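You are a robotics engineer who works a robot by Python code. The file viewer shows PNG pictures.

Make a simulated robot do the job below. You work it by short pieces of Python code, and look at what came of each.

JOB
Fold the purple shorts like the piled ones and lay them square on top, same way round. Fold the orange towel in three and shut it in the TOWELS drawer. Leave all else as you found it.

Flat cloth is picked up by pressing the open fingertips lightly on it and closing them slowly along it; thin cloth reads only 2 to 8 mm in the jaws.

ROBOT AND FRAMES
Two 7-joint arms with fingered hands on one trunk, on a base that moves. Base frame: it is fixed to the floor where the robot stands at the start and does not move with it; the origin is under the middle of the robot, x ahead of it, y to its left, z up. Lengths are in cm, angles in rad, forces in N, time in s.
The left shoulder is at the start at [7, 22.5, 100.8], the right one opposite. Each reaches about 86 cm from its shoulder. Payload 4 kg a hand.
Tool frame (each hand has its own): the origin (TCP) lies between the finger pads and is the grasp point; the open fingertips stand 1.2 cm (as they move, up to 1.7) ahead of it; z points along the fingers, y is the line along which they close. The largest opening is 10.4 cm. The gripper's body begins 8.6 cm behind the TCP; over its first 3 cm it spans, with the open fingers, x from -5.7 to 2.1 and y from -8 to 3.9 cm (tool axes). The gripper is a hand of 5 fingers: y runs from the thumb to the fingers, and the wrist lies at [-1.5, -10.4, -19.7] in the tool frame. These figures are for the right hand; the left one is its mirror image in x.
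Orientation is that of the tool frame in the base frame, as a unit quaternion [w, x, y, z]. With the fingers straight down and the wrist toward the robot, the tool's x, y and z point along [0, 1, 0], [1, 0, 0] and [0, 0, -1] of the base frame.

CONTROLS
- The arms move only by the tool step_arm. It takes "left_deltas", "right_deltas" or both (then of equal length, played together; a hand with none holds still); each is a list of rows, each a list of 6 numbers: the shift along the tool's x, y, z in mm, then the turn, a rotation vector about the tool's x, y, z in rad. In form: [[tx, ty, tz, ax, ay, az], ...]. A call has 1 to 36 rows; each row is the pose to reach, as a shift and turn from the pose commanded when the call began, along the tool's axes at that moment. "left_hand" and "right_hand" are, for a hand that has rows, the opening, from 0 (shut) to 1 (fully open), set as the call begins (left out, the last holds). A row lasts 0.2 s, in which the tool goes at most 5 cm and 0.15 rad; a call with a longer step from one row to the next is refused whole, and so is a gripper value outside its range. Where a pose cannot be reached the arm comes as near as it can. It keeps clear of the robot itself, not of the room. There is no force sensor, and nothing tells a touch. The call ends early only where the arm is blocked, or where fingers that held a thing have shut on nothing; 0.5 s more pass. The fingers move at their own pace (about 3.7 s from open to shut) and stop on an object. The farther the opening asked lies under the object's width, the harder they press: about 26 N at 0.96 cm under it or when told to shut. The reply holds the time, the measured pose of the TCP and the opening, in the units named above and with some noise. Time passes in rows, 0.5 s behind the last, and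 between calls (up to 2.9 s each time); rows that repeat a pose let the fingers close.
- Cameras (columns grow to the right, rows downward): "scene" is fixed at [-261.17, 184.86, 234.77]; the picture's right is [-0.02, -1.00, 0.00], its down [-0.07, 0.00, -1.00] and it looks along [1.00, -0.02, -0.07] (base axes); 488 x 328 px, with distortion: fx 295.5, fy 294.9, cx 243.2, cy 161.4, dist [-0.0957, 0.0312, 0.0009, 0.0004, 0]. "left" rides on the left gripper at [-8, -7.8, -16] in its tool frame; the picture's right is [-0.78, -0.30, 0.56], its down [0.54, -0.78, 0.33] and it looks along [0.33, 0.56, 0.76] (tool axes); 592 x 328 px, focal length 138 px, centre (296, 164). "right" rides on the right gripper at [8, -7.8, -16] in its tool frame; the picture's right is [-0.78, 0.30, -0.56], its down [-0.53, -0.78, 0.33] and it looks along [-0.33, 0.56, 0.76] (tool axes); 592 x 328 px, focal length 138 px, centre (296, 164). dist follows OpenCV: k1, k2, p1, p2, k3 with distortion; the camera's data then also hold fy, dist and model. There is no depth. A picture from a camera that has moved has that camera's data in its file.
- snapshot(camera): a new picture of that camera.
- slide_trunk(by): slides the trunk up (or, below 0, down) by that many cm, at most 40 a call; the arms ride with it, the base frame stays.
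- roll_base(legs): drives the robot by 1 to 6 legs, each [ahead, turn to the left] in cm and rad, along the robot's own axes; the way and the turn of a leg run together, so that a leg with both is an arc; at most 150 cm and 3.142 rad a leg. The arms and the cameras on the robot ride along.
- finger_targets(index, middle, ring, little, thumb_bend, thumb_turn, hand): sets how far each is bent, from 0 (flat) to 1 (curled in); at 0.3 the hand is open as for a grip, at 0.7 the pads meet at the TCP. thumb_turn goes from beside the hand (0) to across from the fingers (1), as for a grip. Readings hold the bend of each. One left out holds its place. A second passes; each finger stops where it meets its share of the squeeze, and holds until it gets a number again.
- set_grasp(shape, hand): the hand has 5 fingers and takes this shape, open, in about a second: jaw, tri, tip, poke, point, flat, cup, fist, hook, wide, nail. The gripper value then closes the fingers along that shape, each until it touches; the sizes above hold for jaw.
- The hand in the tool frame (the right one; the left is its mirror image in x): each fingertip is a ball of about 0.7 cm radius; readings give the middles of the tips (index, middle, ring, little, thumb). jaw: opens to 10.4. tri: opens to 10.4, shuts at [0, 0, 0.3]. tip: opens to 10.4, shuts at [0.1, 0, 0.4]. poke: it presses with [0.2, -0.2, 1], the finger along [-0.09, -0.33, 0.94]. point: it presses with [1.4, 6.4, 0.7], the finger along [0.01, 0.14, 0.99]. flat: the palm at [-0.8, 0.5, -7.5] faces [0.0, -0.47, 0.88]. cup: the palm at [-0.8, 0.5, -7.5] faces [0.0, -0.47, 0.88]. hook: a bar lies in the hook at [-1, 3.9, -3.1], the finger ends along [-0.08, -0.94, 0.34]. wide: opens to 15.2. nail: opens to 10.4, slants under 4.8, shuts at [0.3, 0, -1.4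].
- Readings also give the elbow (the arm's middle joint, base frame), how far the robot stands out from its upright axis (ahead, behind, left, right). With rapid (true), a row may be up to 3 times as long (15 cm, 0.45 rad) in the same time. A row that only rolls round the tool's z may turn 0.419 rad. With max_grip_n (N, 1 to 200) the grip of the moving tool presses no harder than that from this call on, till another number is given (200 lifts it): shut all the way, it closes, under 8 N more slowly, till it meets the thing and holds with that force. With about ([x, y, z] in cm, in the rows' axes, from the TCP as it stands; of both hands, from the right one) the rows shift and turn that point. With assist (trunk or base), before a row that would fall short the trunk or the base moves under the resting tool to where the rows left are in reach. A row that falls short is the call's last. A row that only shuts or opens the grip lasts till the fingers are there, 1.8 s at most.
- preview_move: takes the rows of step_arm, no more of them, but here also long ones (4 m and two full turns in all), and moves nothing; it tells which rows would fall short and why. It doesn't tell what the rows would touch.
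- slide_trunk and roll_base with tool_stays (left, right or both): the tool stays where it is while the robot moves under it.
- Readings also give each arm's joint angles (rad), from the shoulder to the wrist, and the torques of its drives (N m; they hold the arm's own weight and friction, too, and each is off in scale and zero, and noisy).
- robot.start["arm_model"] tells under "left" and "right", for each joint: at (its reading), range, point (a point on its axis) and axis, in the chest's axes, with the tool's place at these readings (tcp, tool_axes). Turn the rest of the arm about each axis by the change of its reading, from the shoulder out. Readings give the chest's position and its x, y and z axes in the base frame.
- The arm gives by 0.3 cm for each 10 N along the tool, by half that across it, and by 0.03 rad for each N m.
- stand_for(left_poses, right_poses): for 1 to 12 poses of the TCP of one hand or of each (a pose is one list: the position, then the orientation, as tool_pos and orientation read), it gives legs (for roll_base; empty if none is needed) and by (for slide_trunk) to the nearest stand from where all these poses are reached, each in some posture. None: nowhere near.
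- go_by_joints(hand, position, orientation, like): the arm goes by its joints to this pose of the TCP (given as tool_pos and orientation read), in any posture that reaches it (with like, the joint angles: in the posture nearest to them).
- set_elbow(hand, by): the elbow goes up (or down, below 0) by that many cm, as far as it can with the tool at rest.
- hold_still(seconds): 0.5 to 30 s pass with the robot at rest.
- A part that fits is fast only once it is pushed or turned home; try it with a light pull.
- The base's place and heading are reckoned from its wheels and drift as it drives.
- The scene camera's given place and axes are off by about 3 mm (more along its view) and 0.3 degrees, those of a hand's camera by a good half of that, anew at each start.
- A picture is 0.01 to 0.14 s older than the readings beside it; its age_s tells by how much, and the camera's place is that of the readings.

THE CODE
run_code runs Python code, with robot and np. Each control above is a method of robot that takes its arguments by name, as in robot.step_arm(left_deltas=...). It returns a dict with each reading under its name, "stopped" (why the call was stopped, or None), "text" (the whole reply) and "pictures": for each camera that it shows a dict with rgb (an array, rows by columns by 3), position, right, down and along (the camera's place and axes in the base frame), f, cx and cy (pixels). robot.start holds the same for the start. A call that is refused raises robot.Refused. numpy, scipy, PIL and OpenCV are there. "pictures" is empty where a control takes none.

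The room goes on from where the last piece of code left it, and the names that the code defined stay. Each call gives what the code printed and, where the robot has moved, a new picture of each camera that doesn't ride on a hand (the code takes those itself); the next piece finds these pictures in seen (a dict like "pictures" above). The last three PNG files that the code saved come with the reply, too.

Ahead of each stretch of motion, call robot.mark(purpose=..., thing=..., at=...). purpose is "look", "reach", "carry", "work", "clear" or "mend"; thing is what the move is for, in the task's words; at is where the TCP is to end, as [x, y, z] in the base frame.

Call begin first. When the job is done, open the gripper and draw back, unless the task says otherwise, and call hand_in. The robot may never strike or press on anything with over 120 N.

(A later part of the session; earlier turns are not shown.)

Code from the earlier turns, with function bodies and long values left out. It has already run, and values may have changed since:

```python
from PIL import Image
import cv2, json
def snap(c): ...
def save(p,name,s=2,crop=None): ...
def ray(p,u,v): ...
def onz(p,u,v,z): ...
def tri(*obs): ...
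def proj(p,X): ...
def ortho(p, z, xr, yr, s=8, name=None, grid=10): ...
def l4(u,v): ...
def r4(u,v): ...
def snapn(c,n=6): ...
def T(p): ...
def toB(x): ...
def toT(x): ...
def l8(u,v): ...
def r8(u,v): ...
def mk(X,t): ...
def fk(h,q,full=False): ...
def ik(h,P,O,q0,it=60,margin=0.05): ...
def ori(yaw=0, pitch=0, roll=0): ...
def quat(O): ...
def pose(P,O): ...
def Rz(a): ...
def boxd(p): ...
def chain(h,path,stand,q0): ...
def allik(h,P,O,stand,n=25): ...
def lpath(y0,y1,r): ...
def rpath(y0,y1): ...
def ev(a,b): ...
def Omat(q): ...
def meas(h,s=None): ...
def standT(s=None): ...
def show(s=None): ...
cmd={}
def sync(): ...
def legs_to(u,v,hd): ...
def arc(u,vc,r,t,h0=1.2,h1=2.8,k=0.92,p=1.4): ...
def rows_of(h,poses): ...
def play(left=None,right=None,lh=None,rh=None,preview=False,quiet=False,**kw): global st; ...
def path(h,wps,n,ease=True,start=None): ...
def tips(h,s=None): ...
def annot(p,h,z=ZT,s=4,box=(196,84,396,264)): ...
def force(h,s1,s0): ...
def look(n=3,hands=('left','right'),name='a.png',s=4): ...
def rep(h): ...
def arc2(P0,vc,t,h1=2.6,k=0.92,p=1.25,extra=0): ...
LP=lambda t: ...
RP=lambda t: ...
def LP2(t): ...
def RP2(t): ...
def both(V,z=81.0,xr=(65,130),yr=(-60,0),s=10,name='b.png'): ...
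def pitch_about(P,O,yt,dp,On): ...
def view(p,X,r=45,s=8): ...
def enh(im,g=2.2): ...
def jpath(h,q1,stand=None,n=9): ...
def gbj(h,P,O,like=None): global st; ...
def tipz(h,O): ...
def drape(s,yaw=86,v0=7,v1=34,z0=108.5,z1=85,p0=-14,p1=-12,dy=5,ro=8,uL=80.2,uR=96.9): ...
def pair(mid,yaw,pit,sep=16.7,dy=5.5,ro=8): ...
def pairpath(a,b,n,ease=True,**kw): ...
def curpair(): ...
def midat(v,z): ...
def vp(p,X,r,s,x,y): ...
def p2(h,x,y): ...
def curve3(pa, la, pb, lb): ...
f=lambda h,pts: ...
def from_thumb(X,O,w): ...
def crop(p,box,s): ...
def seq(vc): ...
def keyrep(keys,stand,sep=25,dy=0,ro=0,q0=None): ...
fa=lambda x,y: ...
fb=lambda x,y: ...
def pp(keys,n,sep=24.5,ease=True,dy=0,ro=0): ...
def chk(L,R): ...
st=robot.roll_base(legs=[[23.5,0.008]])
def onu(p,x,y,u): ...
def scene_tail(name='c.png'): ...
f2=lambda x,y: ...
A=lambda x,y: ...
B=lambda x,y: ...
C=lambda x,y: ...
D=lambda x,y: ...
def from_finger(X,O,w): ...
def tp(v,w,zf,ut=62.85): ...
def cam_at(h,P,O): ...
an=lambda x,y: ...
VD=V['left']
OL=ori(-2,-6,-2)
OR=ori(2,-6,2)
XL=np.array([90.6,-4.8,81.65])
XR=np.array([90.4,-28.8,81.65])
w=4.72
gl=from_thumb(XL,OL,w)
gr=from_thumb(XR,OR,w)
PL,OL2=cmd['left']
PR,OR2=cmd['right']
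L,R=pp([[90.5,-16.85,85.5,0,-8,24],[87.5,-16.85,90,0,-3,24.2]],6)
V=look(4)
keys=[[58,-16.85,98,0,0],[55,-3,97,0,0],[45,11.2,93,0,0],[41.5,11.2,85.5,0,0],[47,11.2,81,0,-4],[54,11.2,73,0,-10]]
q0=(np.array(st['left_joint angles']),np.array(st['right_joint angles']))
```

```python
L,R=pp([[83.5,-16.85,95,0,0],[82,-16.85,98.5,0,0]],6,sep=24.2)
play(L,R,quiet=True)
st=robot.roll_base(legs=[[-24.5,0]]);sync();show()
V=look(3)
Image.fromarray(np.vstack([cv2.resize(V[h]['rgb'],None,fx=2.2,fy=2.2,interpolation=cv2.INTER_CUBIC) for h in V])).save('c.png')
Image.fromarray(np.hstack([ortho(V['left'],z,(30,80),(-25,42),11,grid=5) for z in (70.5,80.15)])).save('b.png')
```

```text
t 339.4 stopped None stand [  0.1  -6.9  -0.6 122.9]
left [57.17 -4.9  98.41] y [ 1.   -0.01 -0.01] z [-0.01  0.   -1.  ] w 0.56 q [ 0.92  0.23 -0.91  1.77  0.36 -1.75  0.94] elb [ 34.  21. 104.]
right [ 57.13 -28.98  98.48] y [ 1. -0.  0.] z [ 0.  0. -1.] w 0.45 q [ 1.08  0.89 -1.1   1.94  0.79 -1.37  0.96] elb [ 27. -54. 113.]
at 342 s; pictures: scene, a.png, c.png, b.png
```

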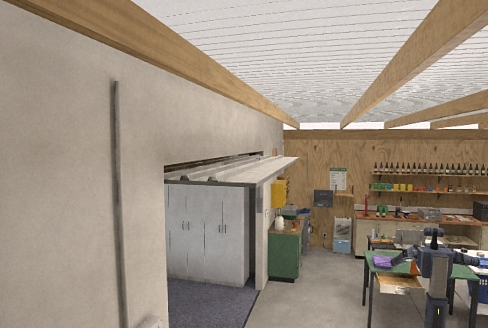

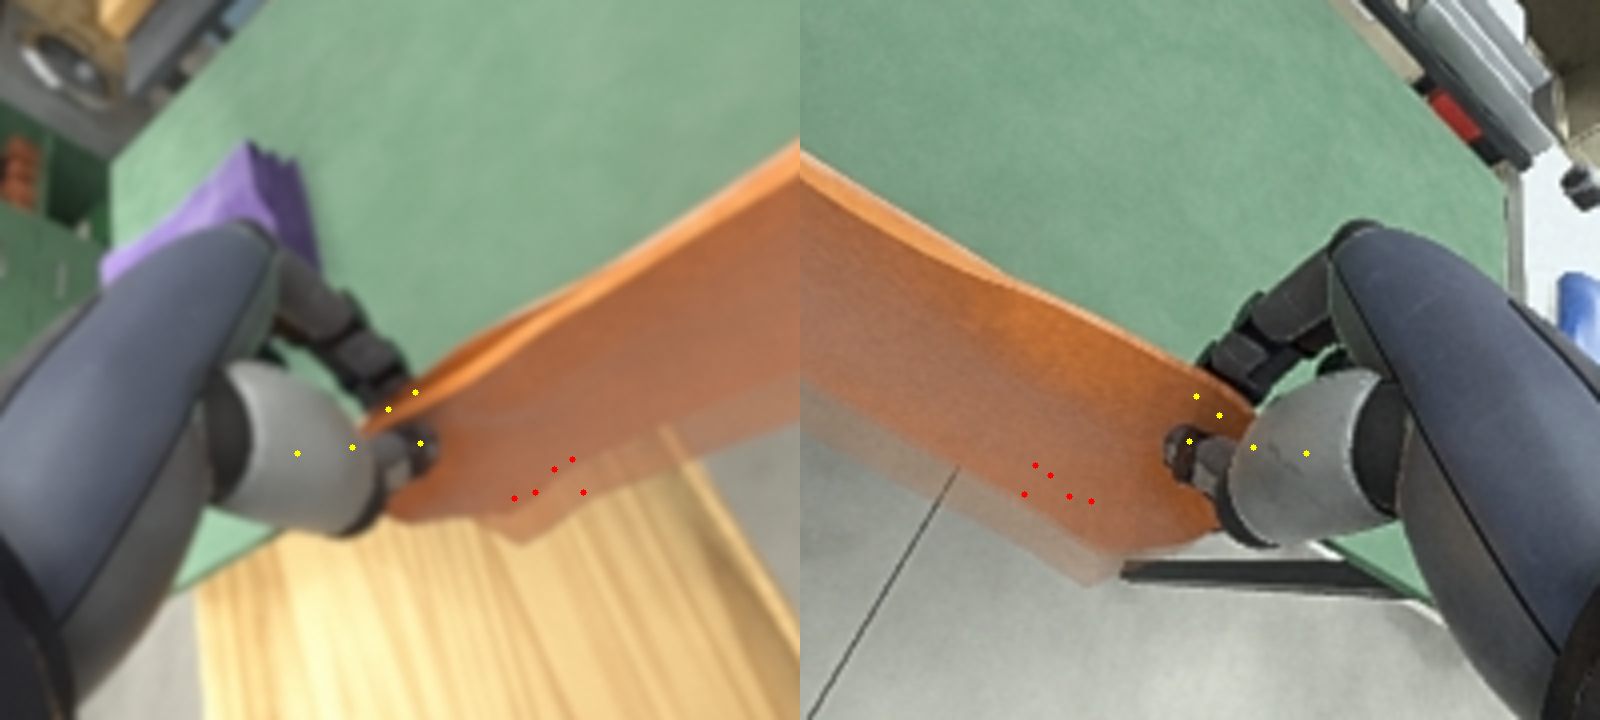

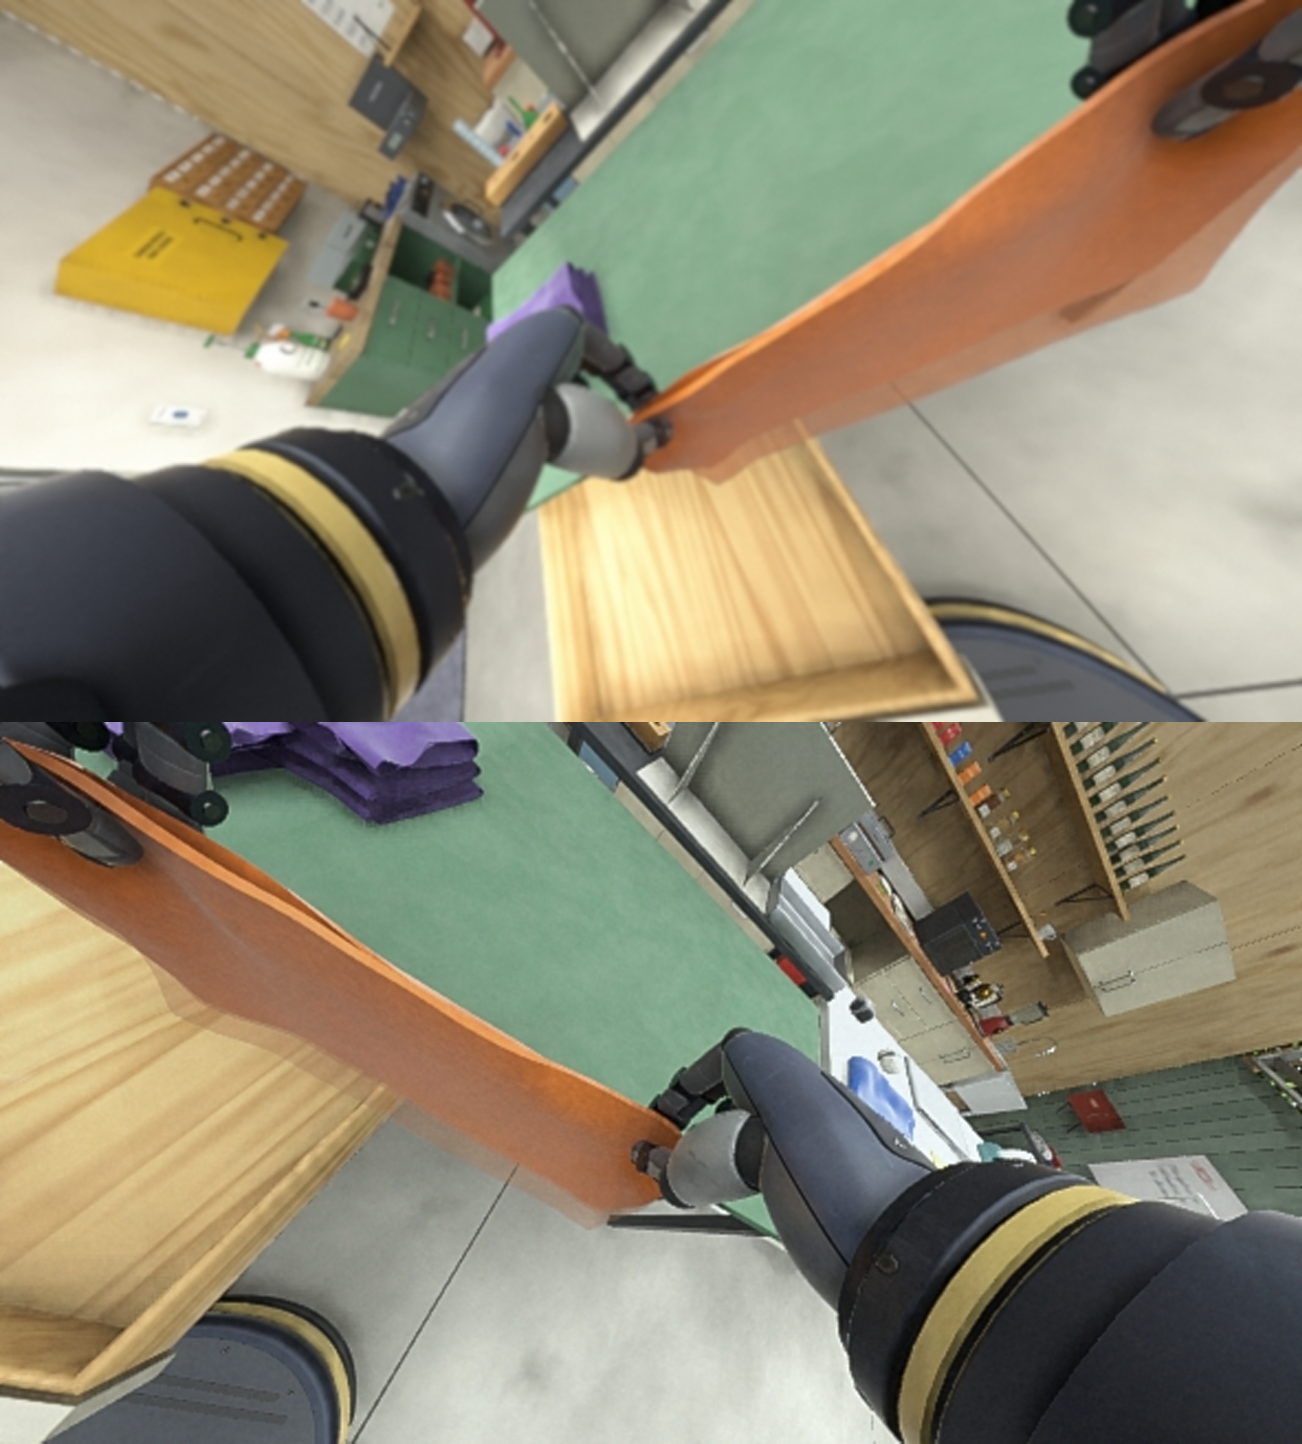

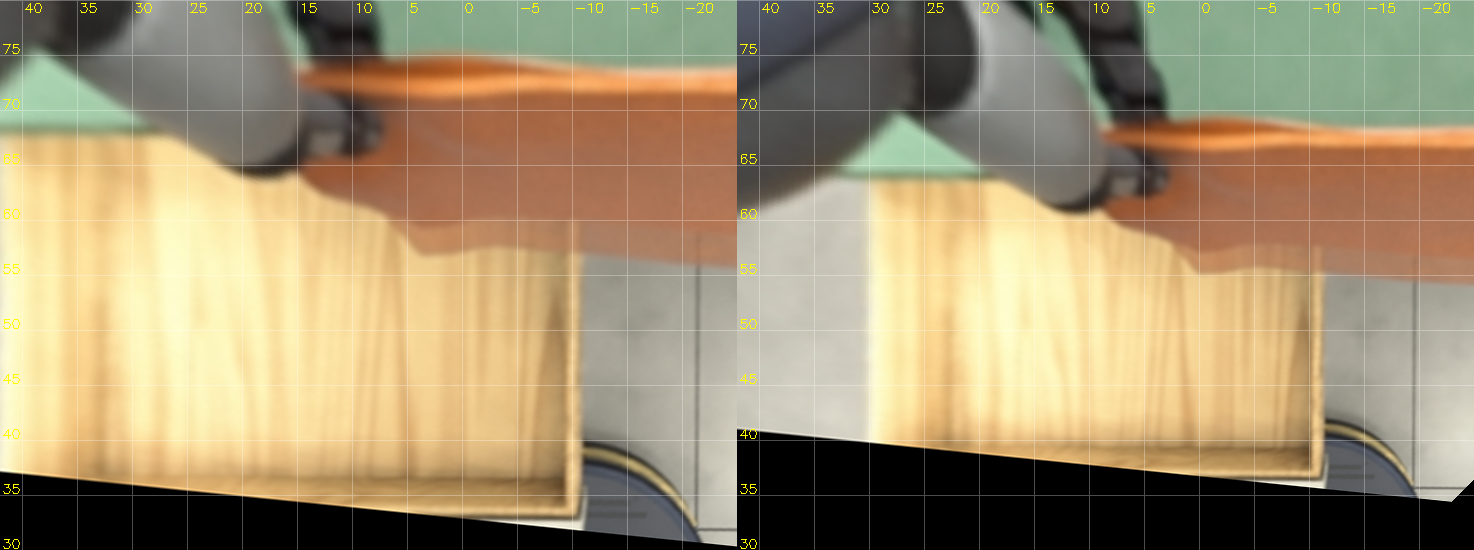

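```python
V=look(6)
def hp(im):
    g=im.astype(np.float32).mean(-1);return cv2.GaussianBlur(g,(0,0),3)-cv2.GaussianBlur(g,(0,0),15)
for z in np.arange(66,74,0.5):
    a=hp(ortho(V['left'],z,(42,54),(-6,14),10,grid=0));b=hp(ortho(V['right'],z,(42,54),(-6,14),10,grid=0))
    c=hp(ortho(VD,z,(42,54),(-6,28),10,grid=0));d=hp(ortho(V['left'],z,(42,54),(-6,28),10,grid=0))
    print(z,np.corrcoef(a.ravel(),b.ravel())[0,1].round(2),np.corrcoef(c.ravel(),d.ravel())[0,1].round(2))
Image.fromarray(np.hstack([ortho(V[h],70,(30,66),(-15,40),13,grid=5) for h in V])).save('b.png')
```

```text
66.0 -0.04 0.25
66.5 -0.0 0.37
67.0 0.04 0.49
67.5 0.08 0.62
68.0 0.11 0.78
68.5 0.14 0.9
69.0 0.16 0.95
69.5 0.19 0.91
70.0 0.2 0.8
70.5 0.2 0.66
71.0 0.19 0.54
71.5 0.16 0.45
72.0 0.12 0.37
72.5 0.08 0.3
73.0 0.05 0.21
73.5 0.03 0.13
at 342 s; pictures: a.png, b.png
```

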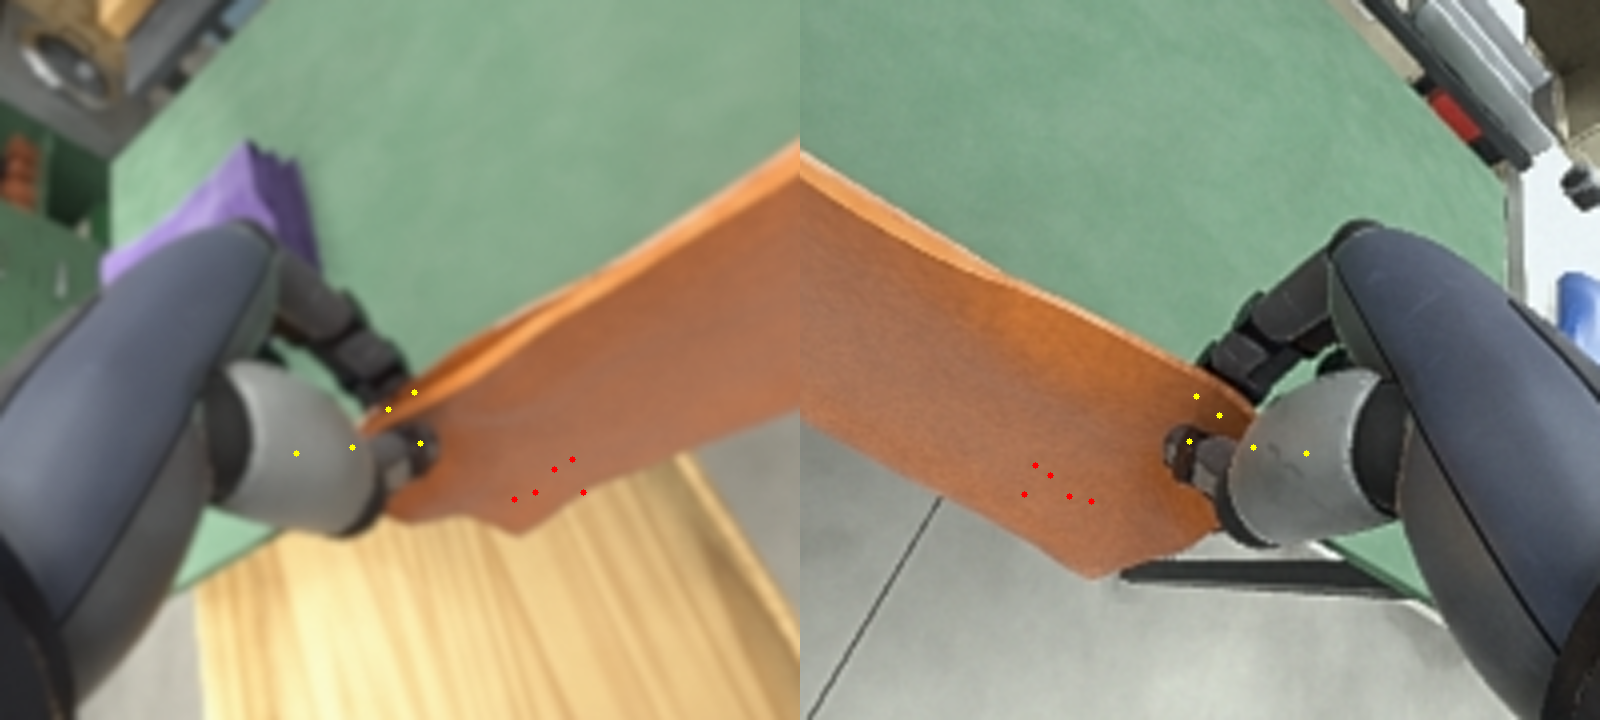

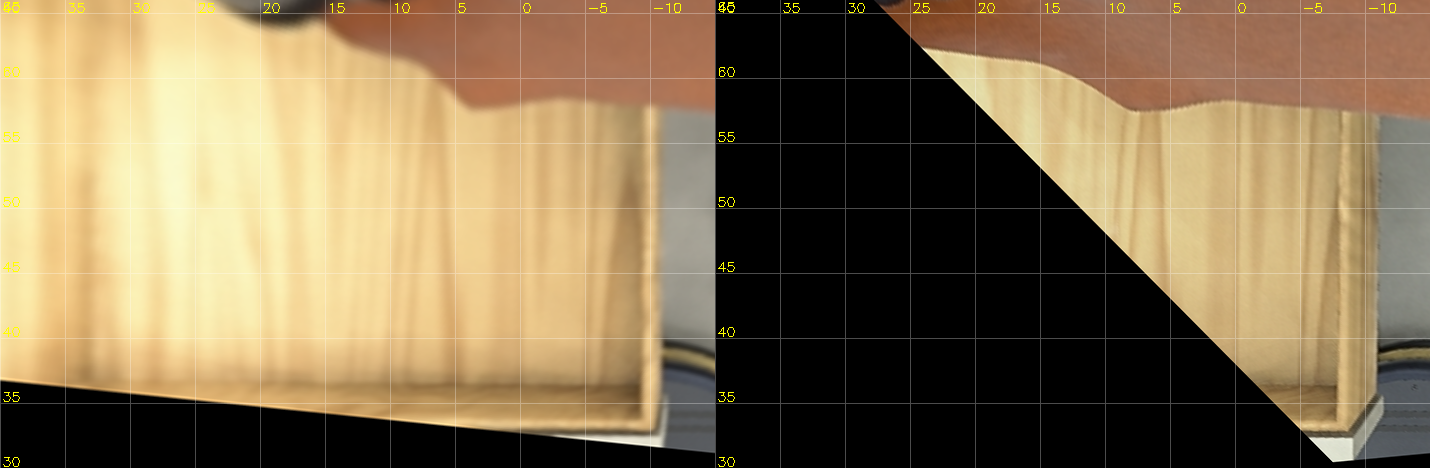

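```python
L,R=pp([[53,-4,97,0,0],[47.5,8,95,0,0],[43.5,11.8,91,0,0],[42,11.8,85.8,0,0]],20,sep=24.15)
chk(L,R);r=play(L,R,preview=True)
play(L,R)
V=look(5)
Image.fromarray(np.vstack([cv2.resize(V[h]['rgb'],None,fx=2.2,fy=2.2,interpolation=cv2.INTER_CUBIC) for h in V])).save('c.png')
both(V,70,(28,66),(-15,40),13)
```

```text
[0.03, 43.48, 30.08, 10.86, 24.09, 102.75, 0.19] [-0.03  1.22 -0.46  2.25  0.46 -1.03  0.99] [ 0.91  0.15 -1.53  1.89  0.27 -1.73  1.57] q2max 1.26 0.86
every row is in reach
left fingertips at the last pose, as now bent (base frame): [[48.0, 9.9, 85.5], [48.4, 11.1, 85.5], [48.3, 13.0, 85.8], [48.9, 14.3, 87.2], [46.3, 10.8, 85.8]]
right fingertips at the last pose, as now bent (base frame): [[41.0, -12.8, 85.5], [40.5, -13.9, 85.5], [39.5, -15.4, 85.8], [39.2, -16.8, 87.1], [39.2, -12.5, 85.8]]
t 346.7 stopped None stand [  0.1  -6.9  -0.6 122.9]
left [41.75 23.79 85.83] y [ 1. -0. -0.] z [-0. -0. -1.] w 0.53 q [-0.04  1.23 -0.46  2.25  0.46 -1.02  0.99] elb [  9.  46. 111.]
right [41.84 -0.17 85.92] y [ 1. -0.  0.] z [ 0.  0. -1.] w 0.45 q [ 0.9   0.14 -1.53  1.89  0.26 -1.75  1.58] elb [ 33. -33. 102.]
at 347 s; pictures: scene, a.png, c.png, b.png
```

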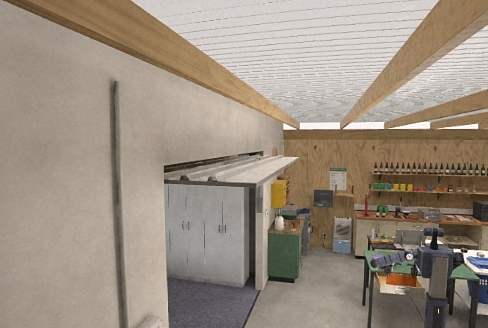

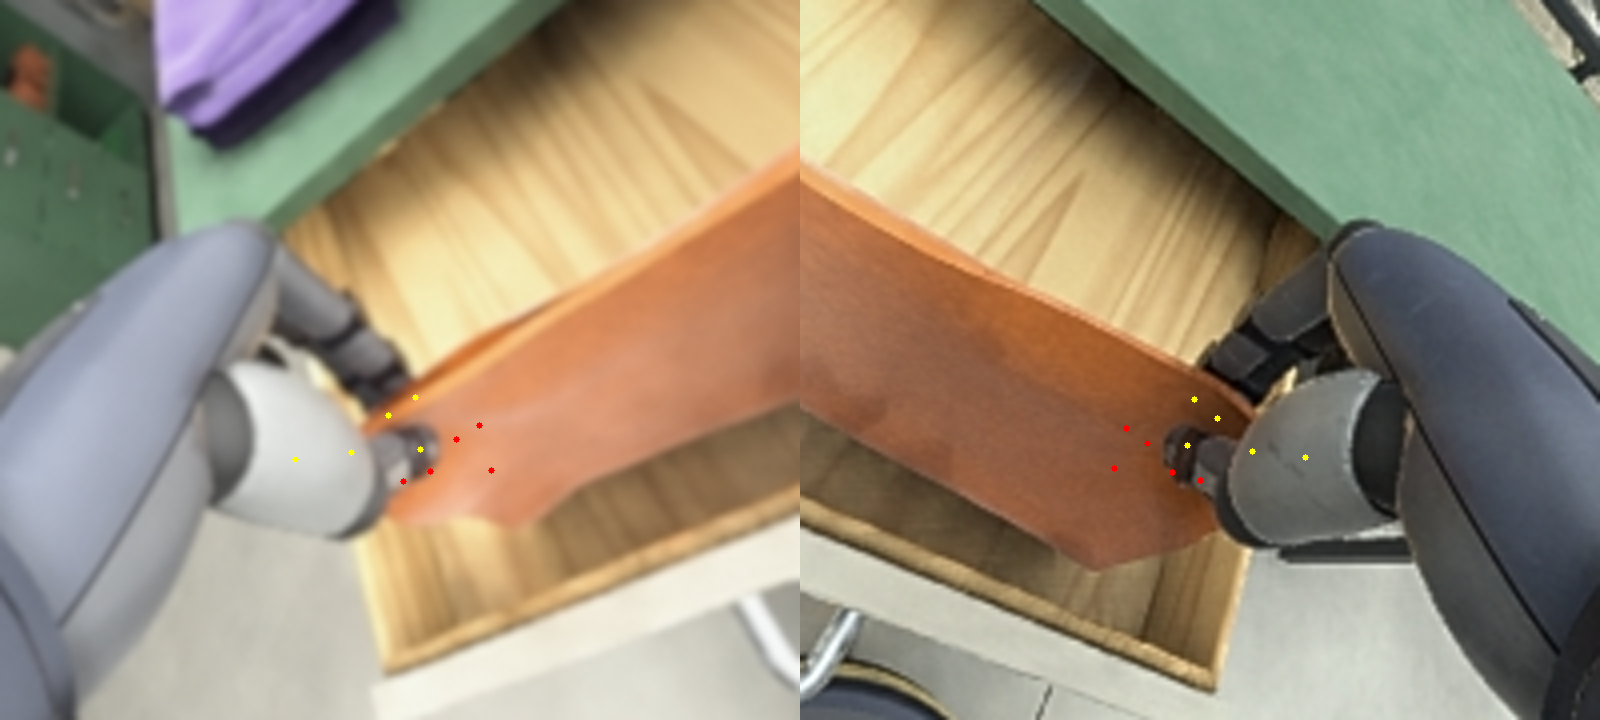

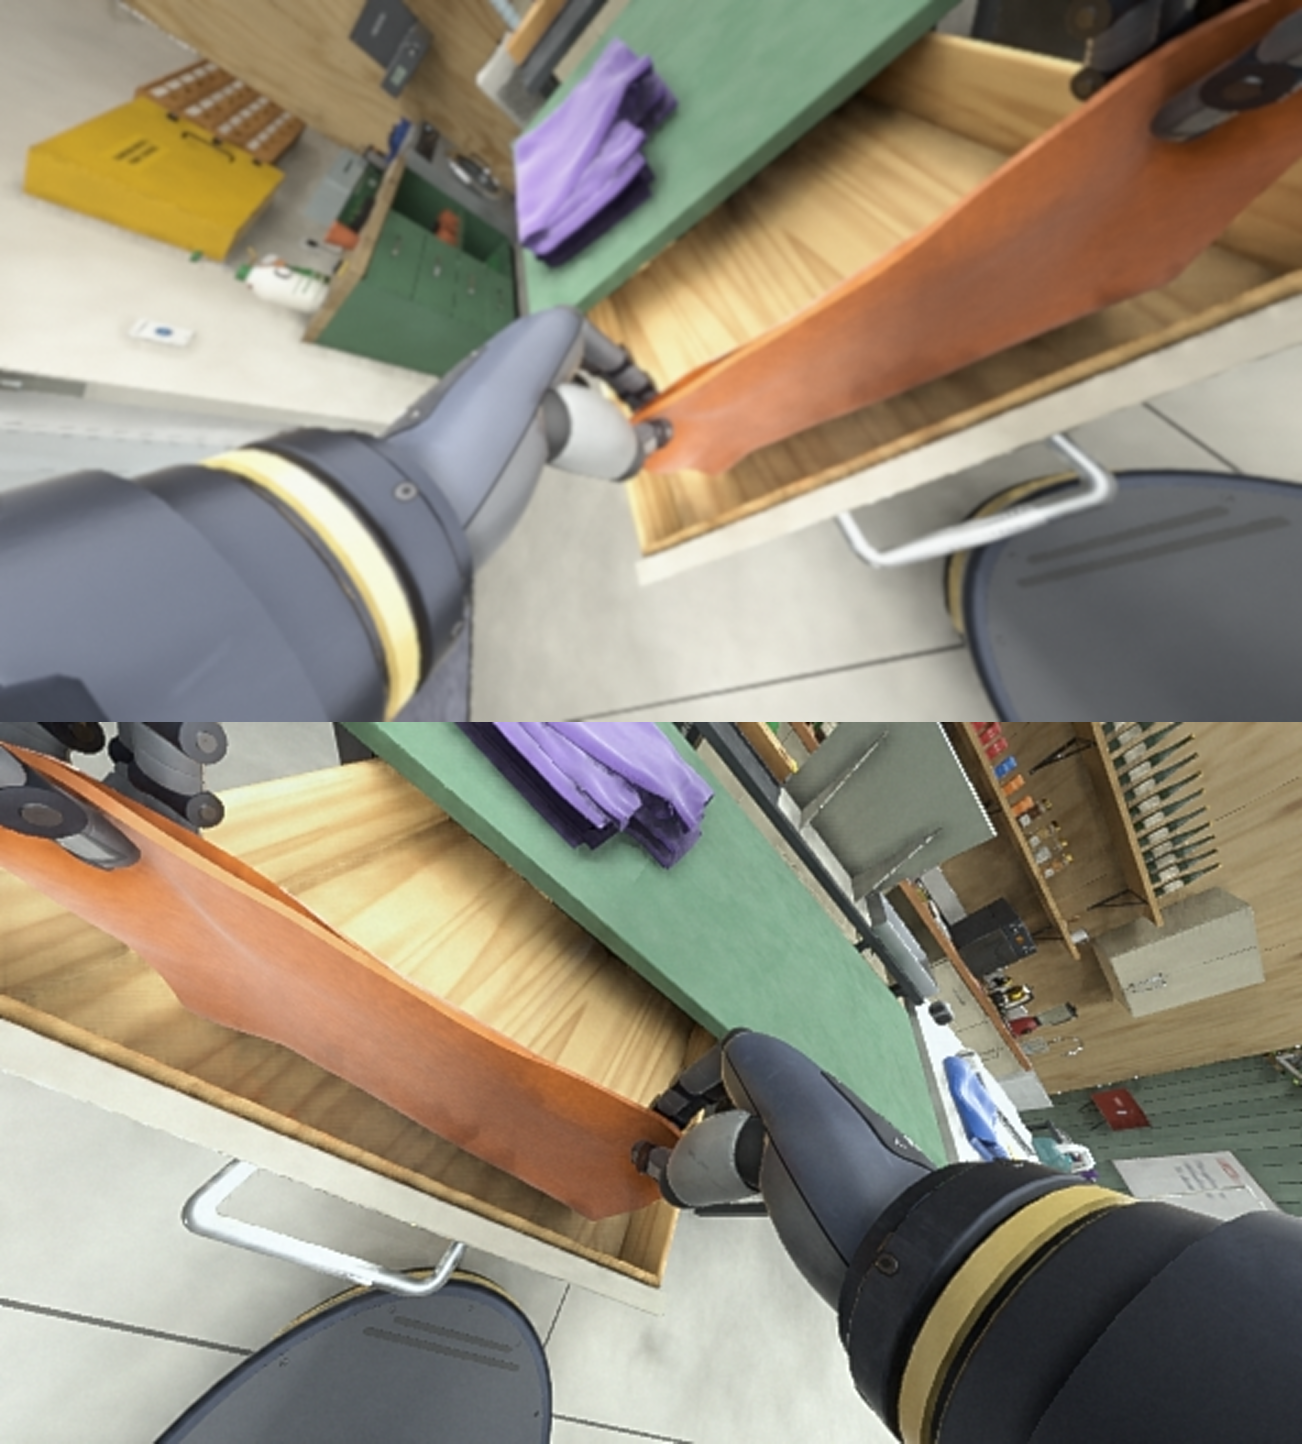

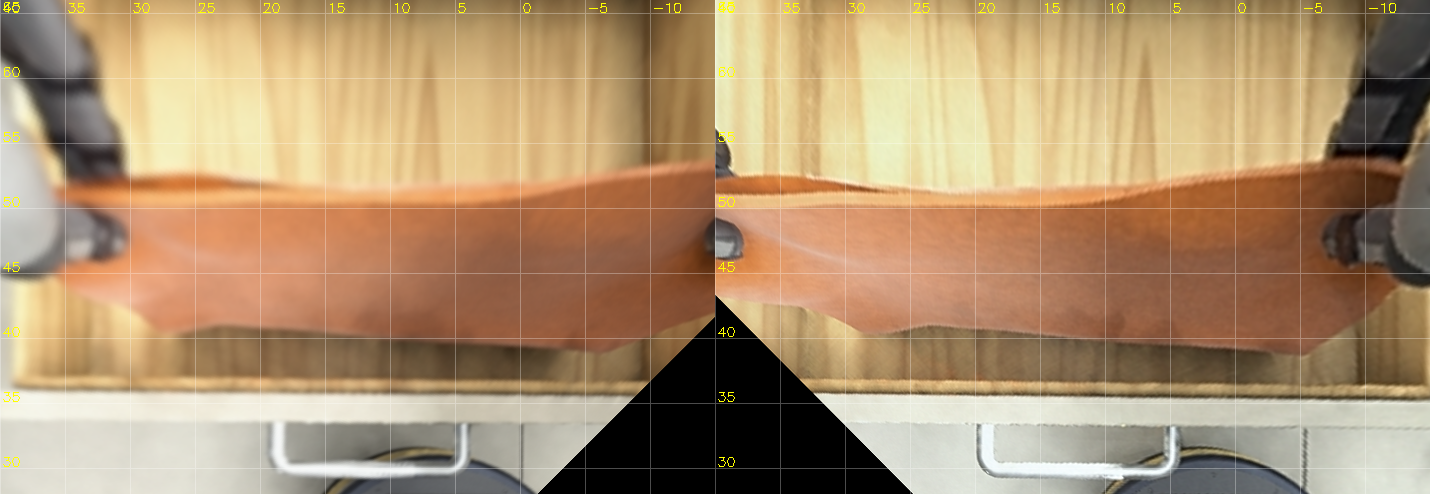

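```python
for z in np.arange(67.5,72,0.5):
    a=hp(ortho(V['left'],z,(56,66),(-4,24),10,grid=0));b=hp(ortho(V['right'],z,(56,66),(-4,24),10,grid=0))
    print(z,np.corrcoef(a.ravel(),b.ravel())[0,1].round(2))
print(tri((V['left'],*f2(715,474)),(V['right'],*f2(183,1005-722))),tri((V['left'],*f2(1170,283)),(V['right'],*f2(595,1220-722))))
```

```text
67.5 0.5
68.0 0.67
68.5 0.8
69.0 0.9
69.5 0.94
70.0 0.93
70.5 0.89
71.0 0.82
71.5 0.74
(array([39.63, 25.86, 74.47]), [0.03, 0.03]) (array([38.38, -4.25, 73.09]), [0.01, 0.01])
at 347 s; pictures: none, as the robot has not moved
```

```python
L,R=pp([[44,11.8,82.6,0,-2],[48.5,11.8,78.2,0,-6],[52.2,11.8,74.3,0,-9],[53.8,11.8,72.0,0,-10]],12,sep=24.15)
chk(L,R)
play(L,R)
V=look(5)
both(V,71,(28,66),(-15,40),13)
Image.fromarray(np.vstack([cv2.resize(V[h]['rgb'],None,fx=2.2,fy=2.2,interpolation=cv2.INTER_CUBIC) for h in V])).save('c.png')
```

```text
[0.03, 56.95, 32.11, 8.6, 24.15, 100.16, 0.29] [ 0.4   0.74 -0.71  1.46  0.59 -0.97  0.52] [ 0.88  0.01 -1.49  1.08  0.45 -1.15  1.28] q2max 1.19 0.16
t 350.0 stopped None stand [  0.1  -6.9  -0.6 122.9]
left [53.77 23.76 72.13] y [ 0.99 -0.   -0.17] z [-0.17 -0.   -0.99] w 0.53 q [ 0.39  0.74 -0.7   1.47  0.59 -0.96  0.52] elb [ 19.  37. 100.]
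right [53.64 -0.23 72.23] y [ 0.99  0.   -0.17] z [-0.17 -0.   -0.99] w 0.45 q [ 0.88  0.01 -1.49  1.1   0.44 -1.16  1.28] elb [ 33. -28. 102.]
at 350 s; pictures: scene, a.png, b.png, c.png
```

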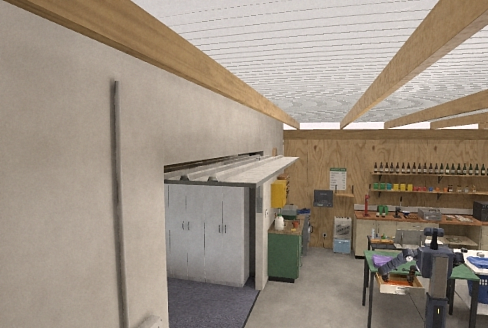

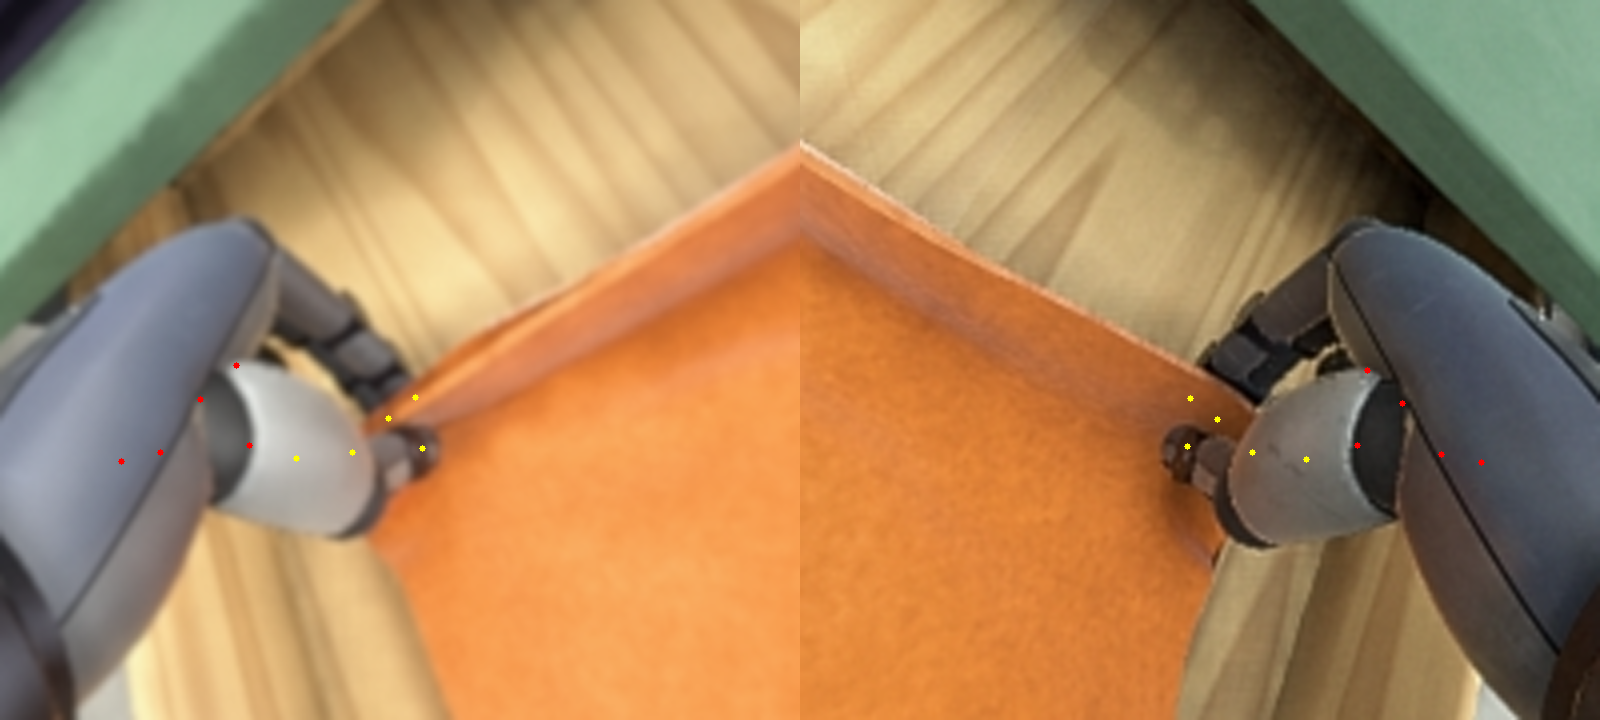

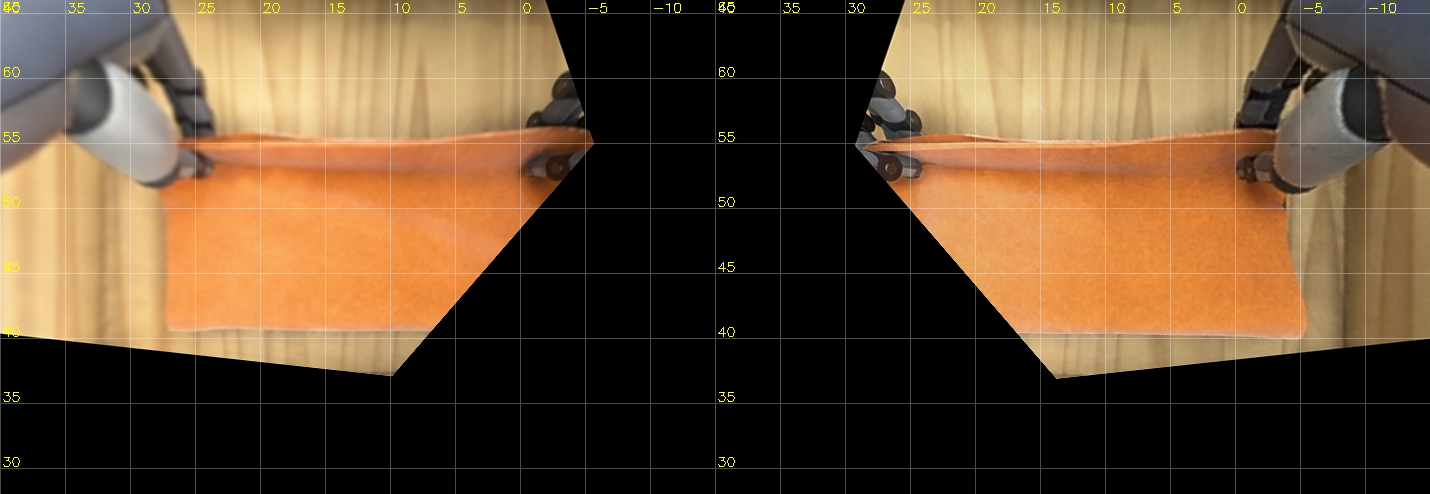

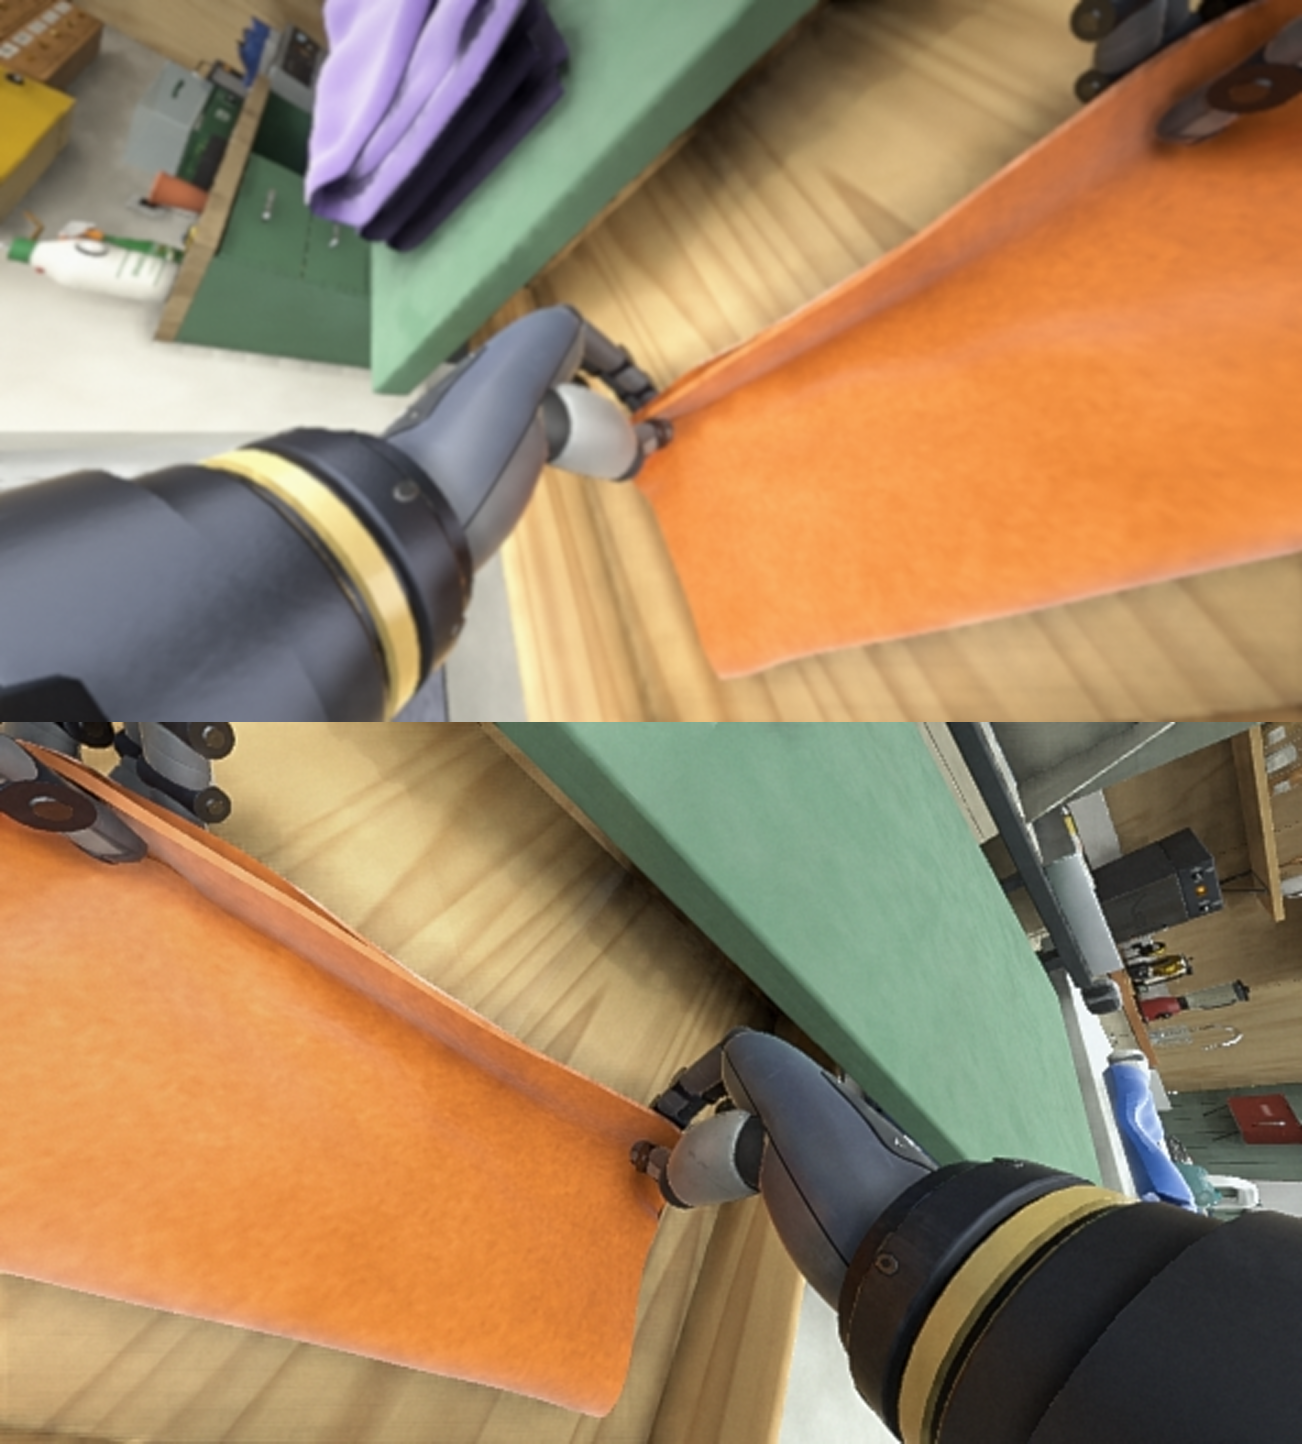

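```python
robot.mark(purpose='clear',thing='folded orange towel',at=list(map(float,toB([53,11.8,84]))))
L1,R1=pp([[55.6,11.8,72.3,0,-8]],7,sep=24.15,ease=False)
old=dict(cmd);cmd['left'],cmd['right']=L1[-1],R1[-1]
L2,R2=pp([[56.0,11.8,75,0,-4],[53.5,11.8,82,0,4]],7,sep=24.15);cmd.update(old)
chk(L1+L2,R1+R2)
play(L1+L2,R1+R2,lh=0.42,rh=0.42)
V=look(6)
both(V,71,(28,66),(-15,40),13)
Image.fromarray(np.vstack([cv2.resize(V[h]['rgb'],None,fx=2.2,fy=2.2,interpolation=cv2.INTER_CUBIC) for h in V])).save('c.png')
```

```text
[0.02, 57.7, 41.92, 8.41, 24.15, 99.95, 0.39] [ 0.27  0.91 -0.57  1.84  0.45 -0.97  0.72] [ 0.95  0.12 -1.51  1.5   0.25 -1.39  1.46] q2max 0.91 0.12
t 353.2 stopped None stand [  0.1  -6.9  -0.6 122.9]
left [53.36 23.9  82.16] y [ 1.   -0.    0.07] z [ 0.07  0.   -1.  ] w 4.41 q [ 0.27  0.92 -0.58  1.85  0.46 -0.96  0.72] elb [ 15.  41. 103.]
right [53.39 -0.31 82.15] y [ 1.   -0.    0.07] z [ 0.07  0.   -1.  ] w 4.3 q [ 0.94  0.12 -1.5   1.51  0.24 -1.41  1.46] elb [ 34. -32. 104.]
at 353 s; pictures: scene, a.png, b.png, c.png
```

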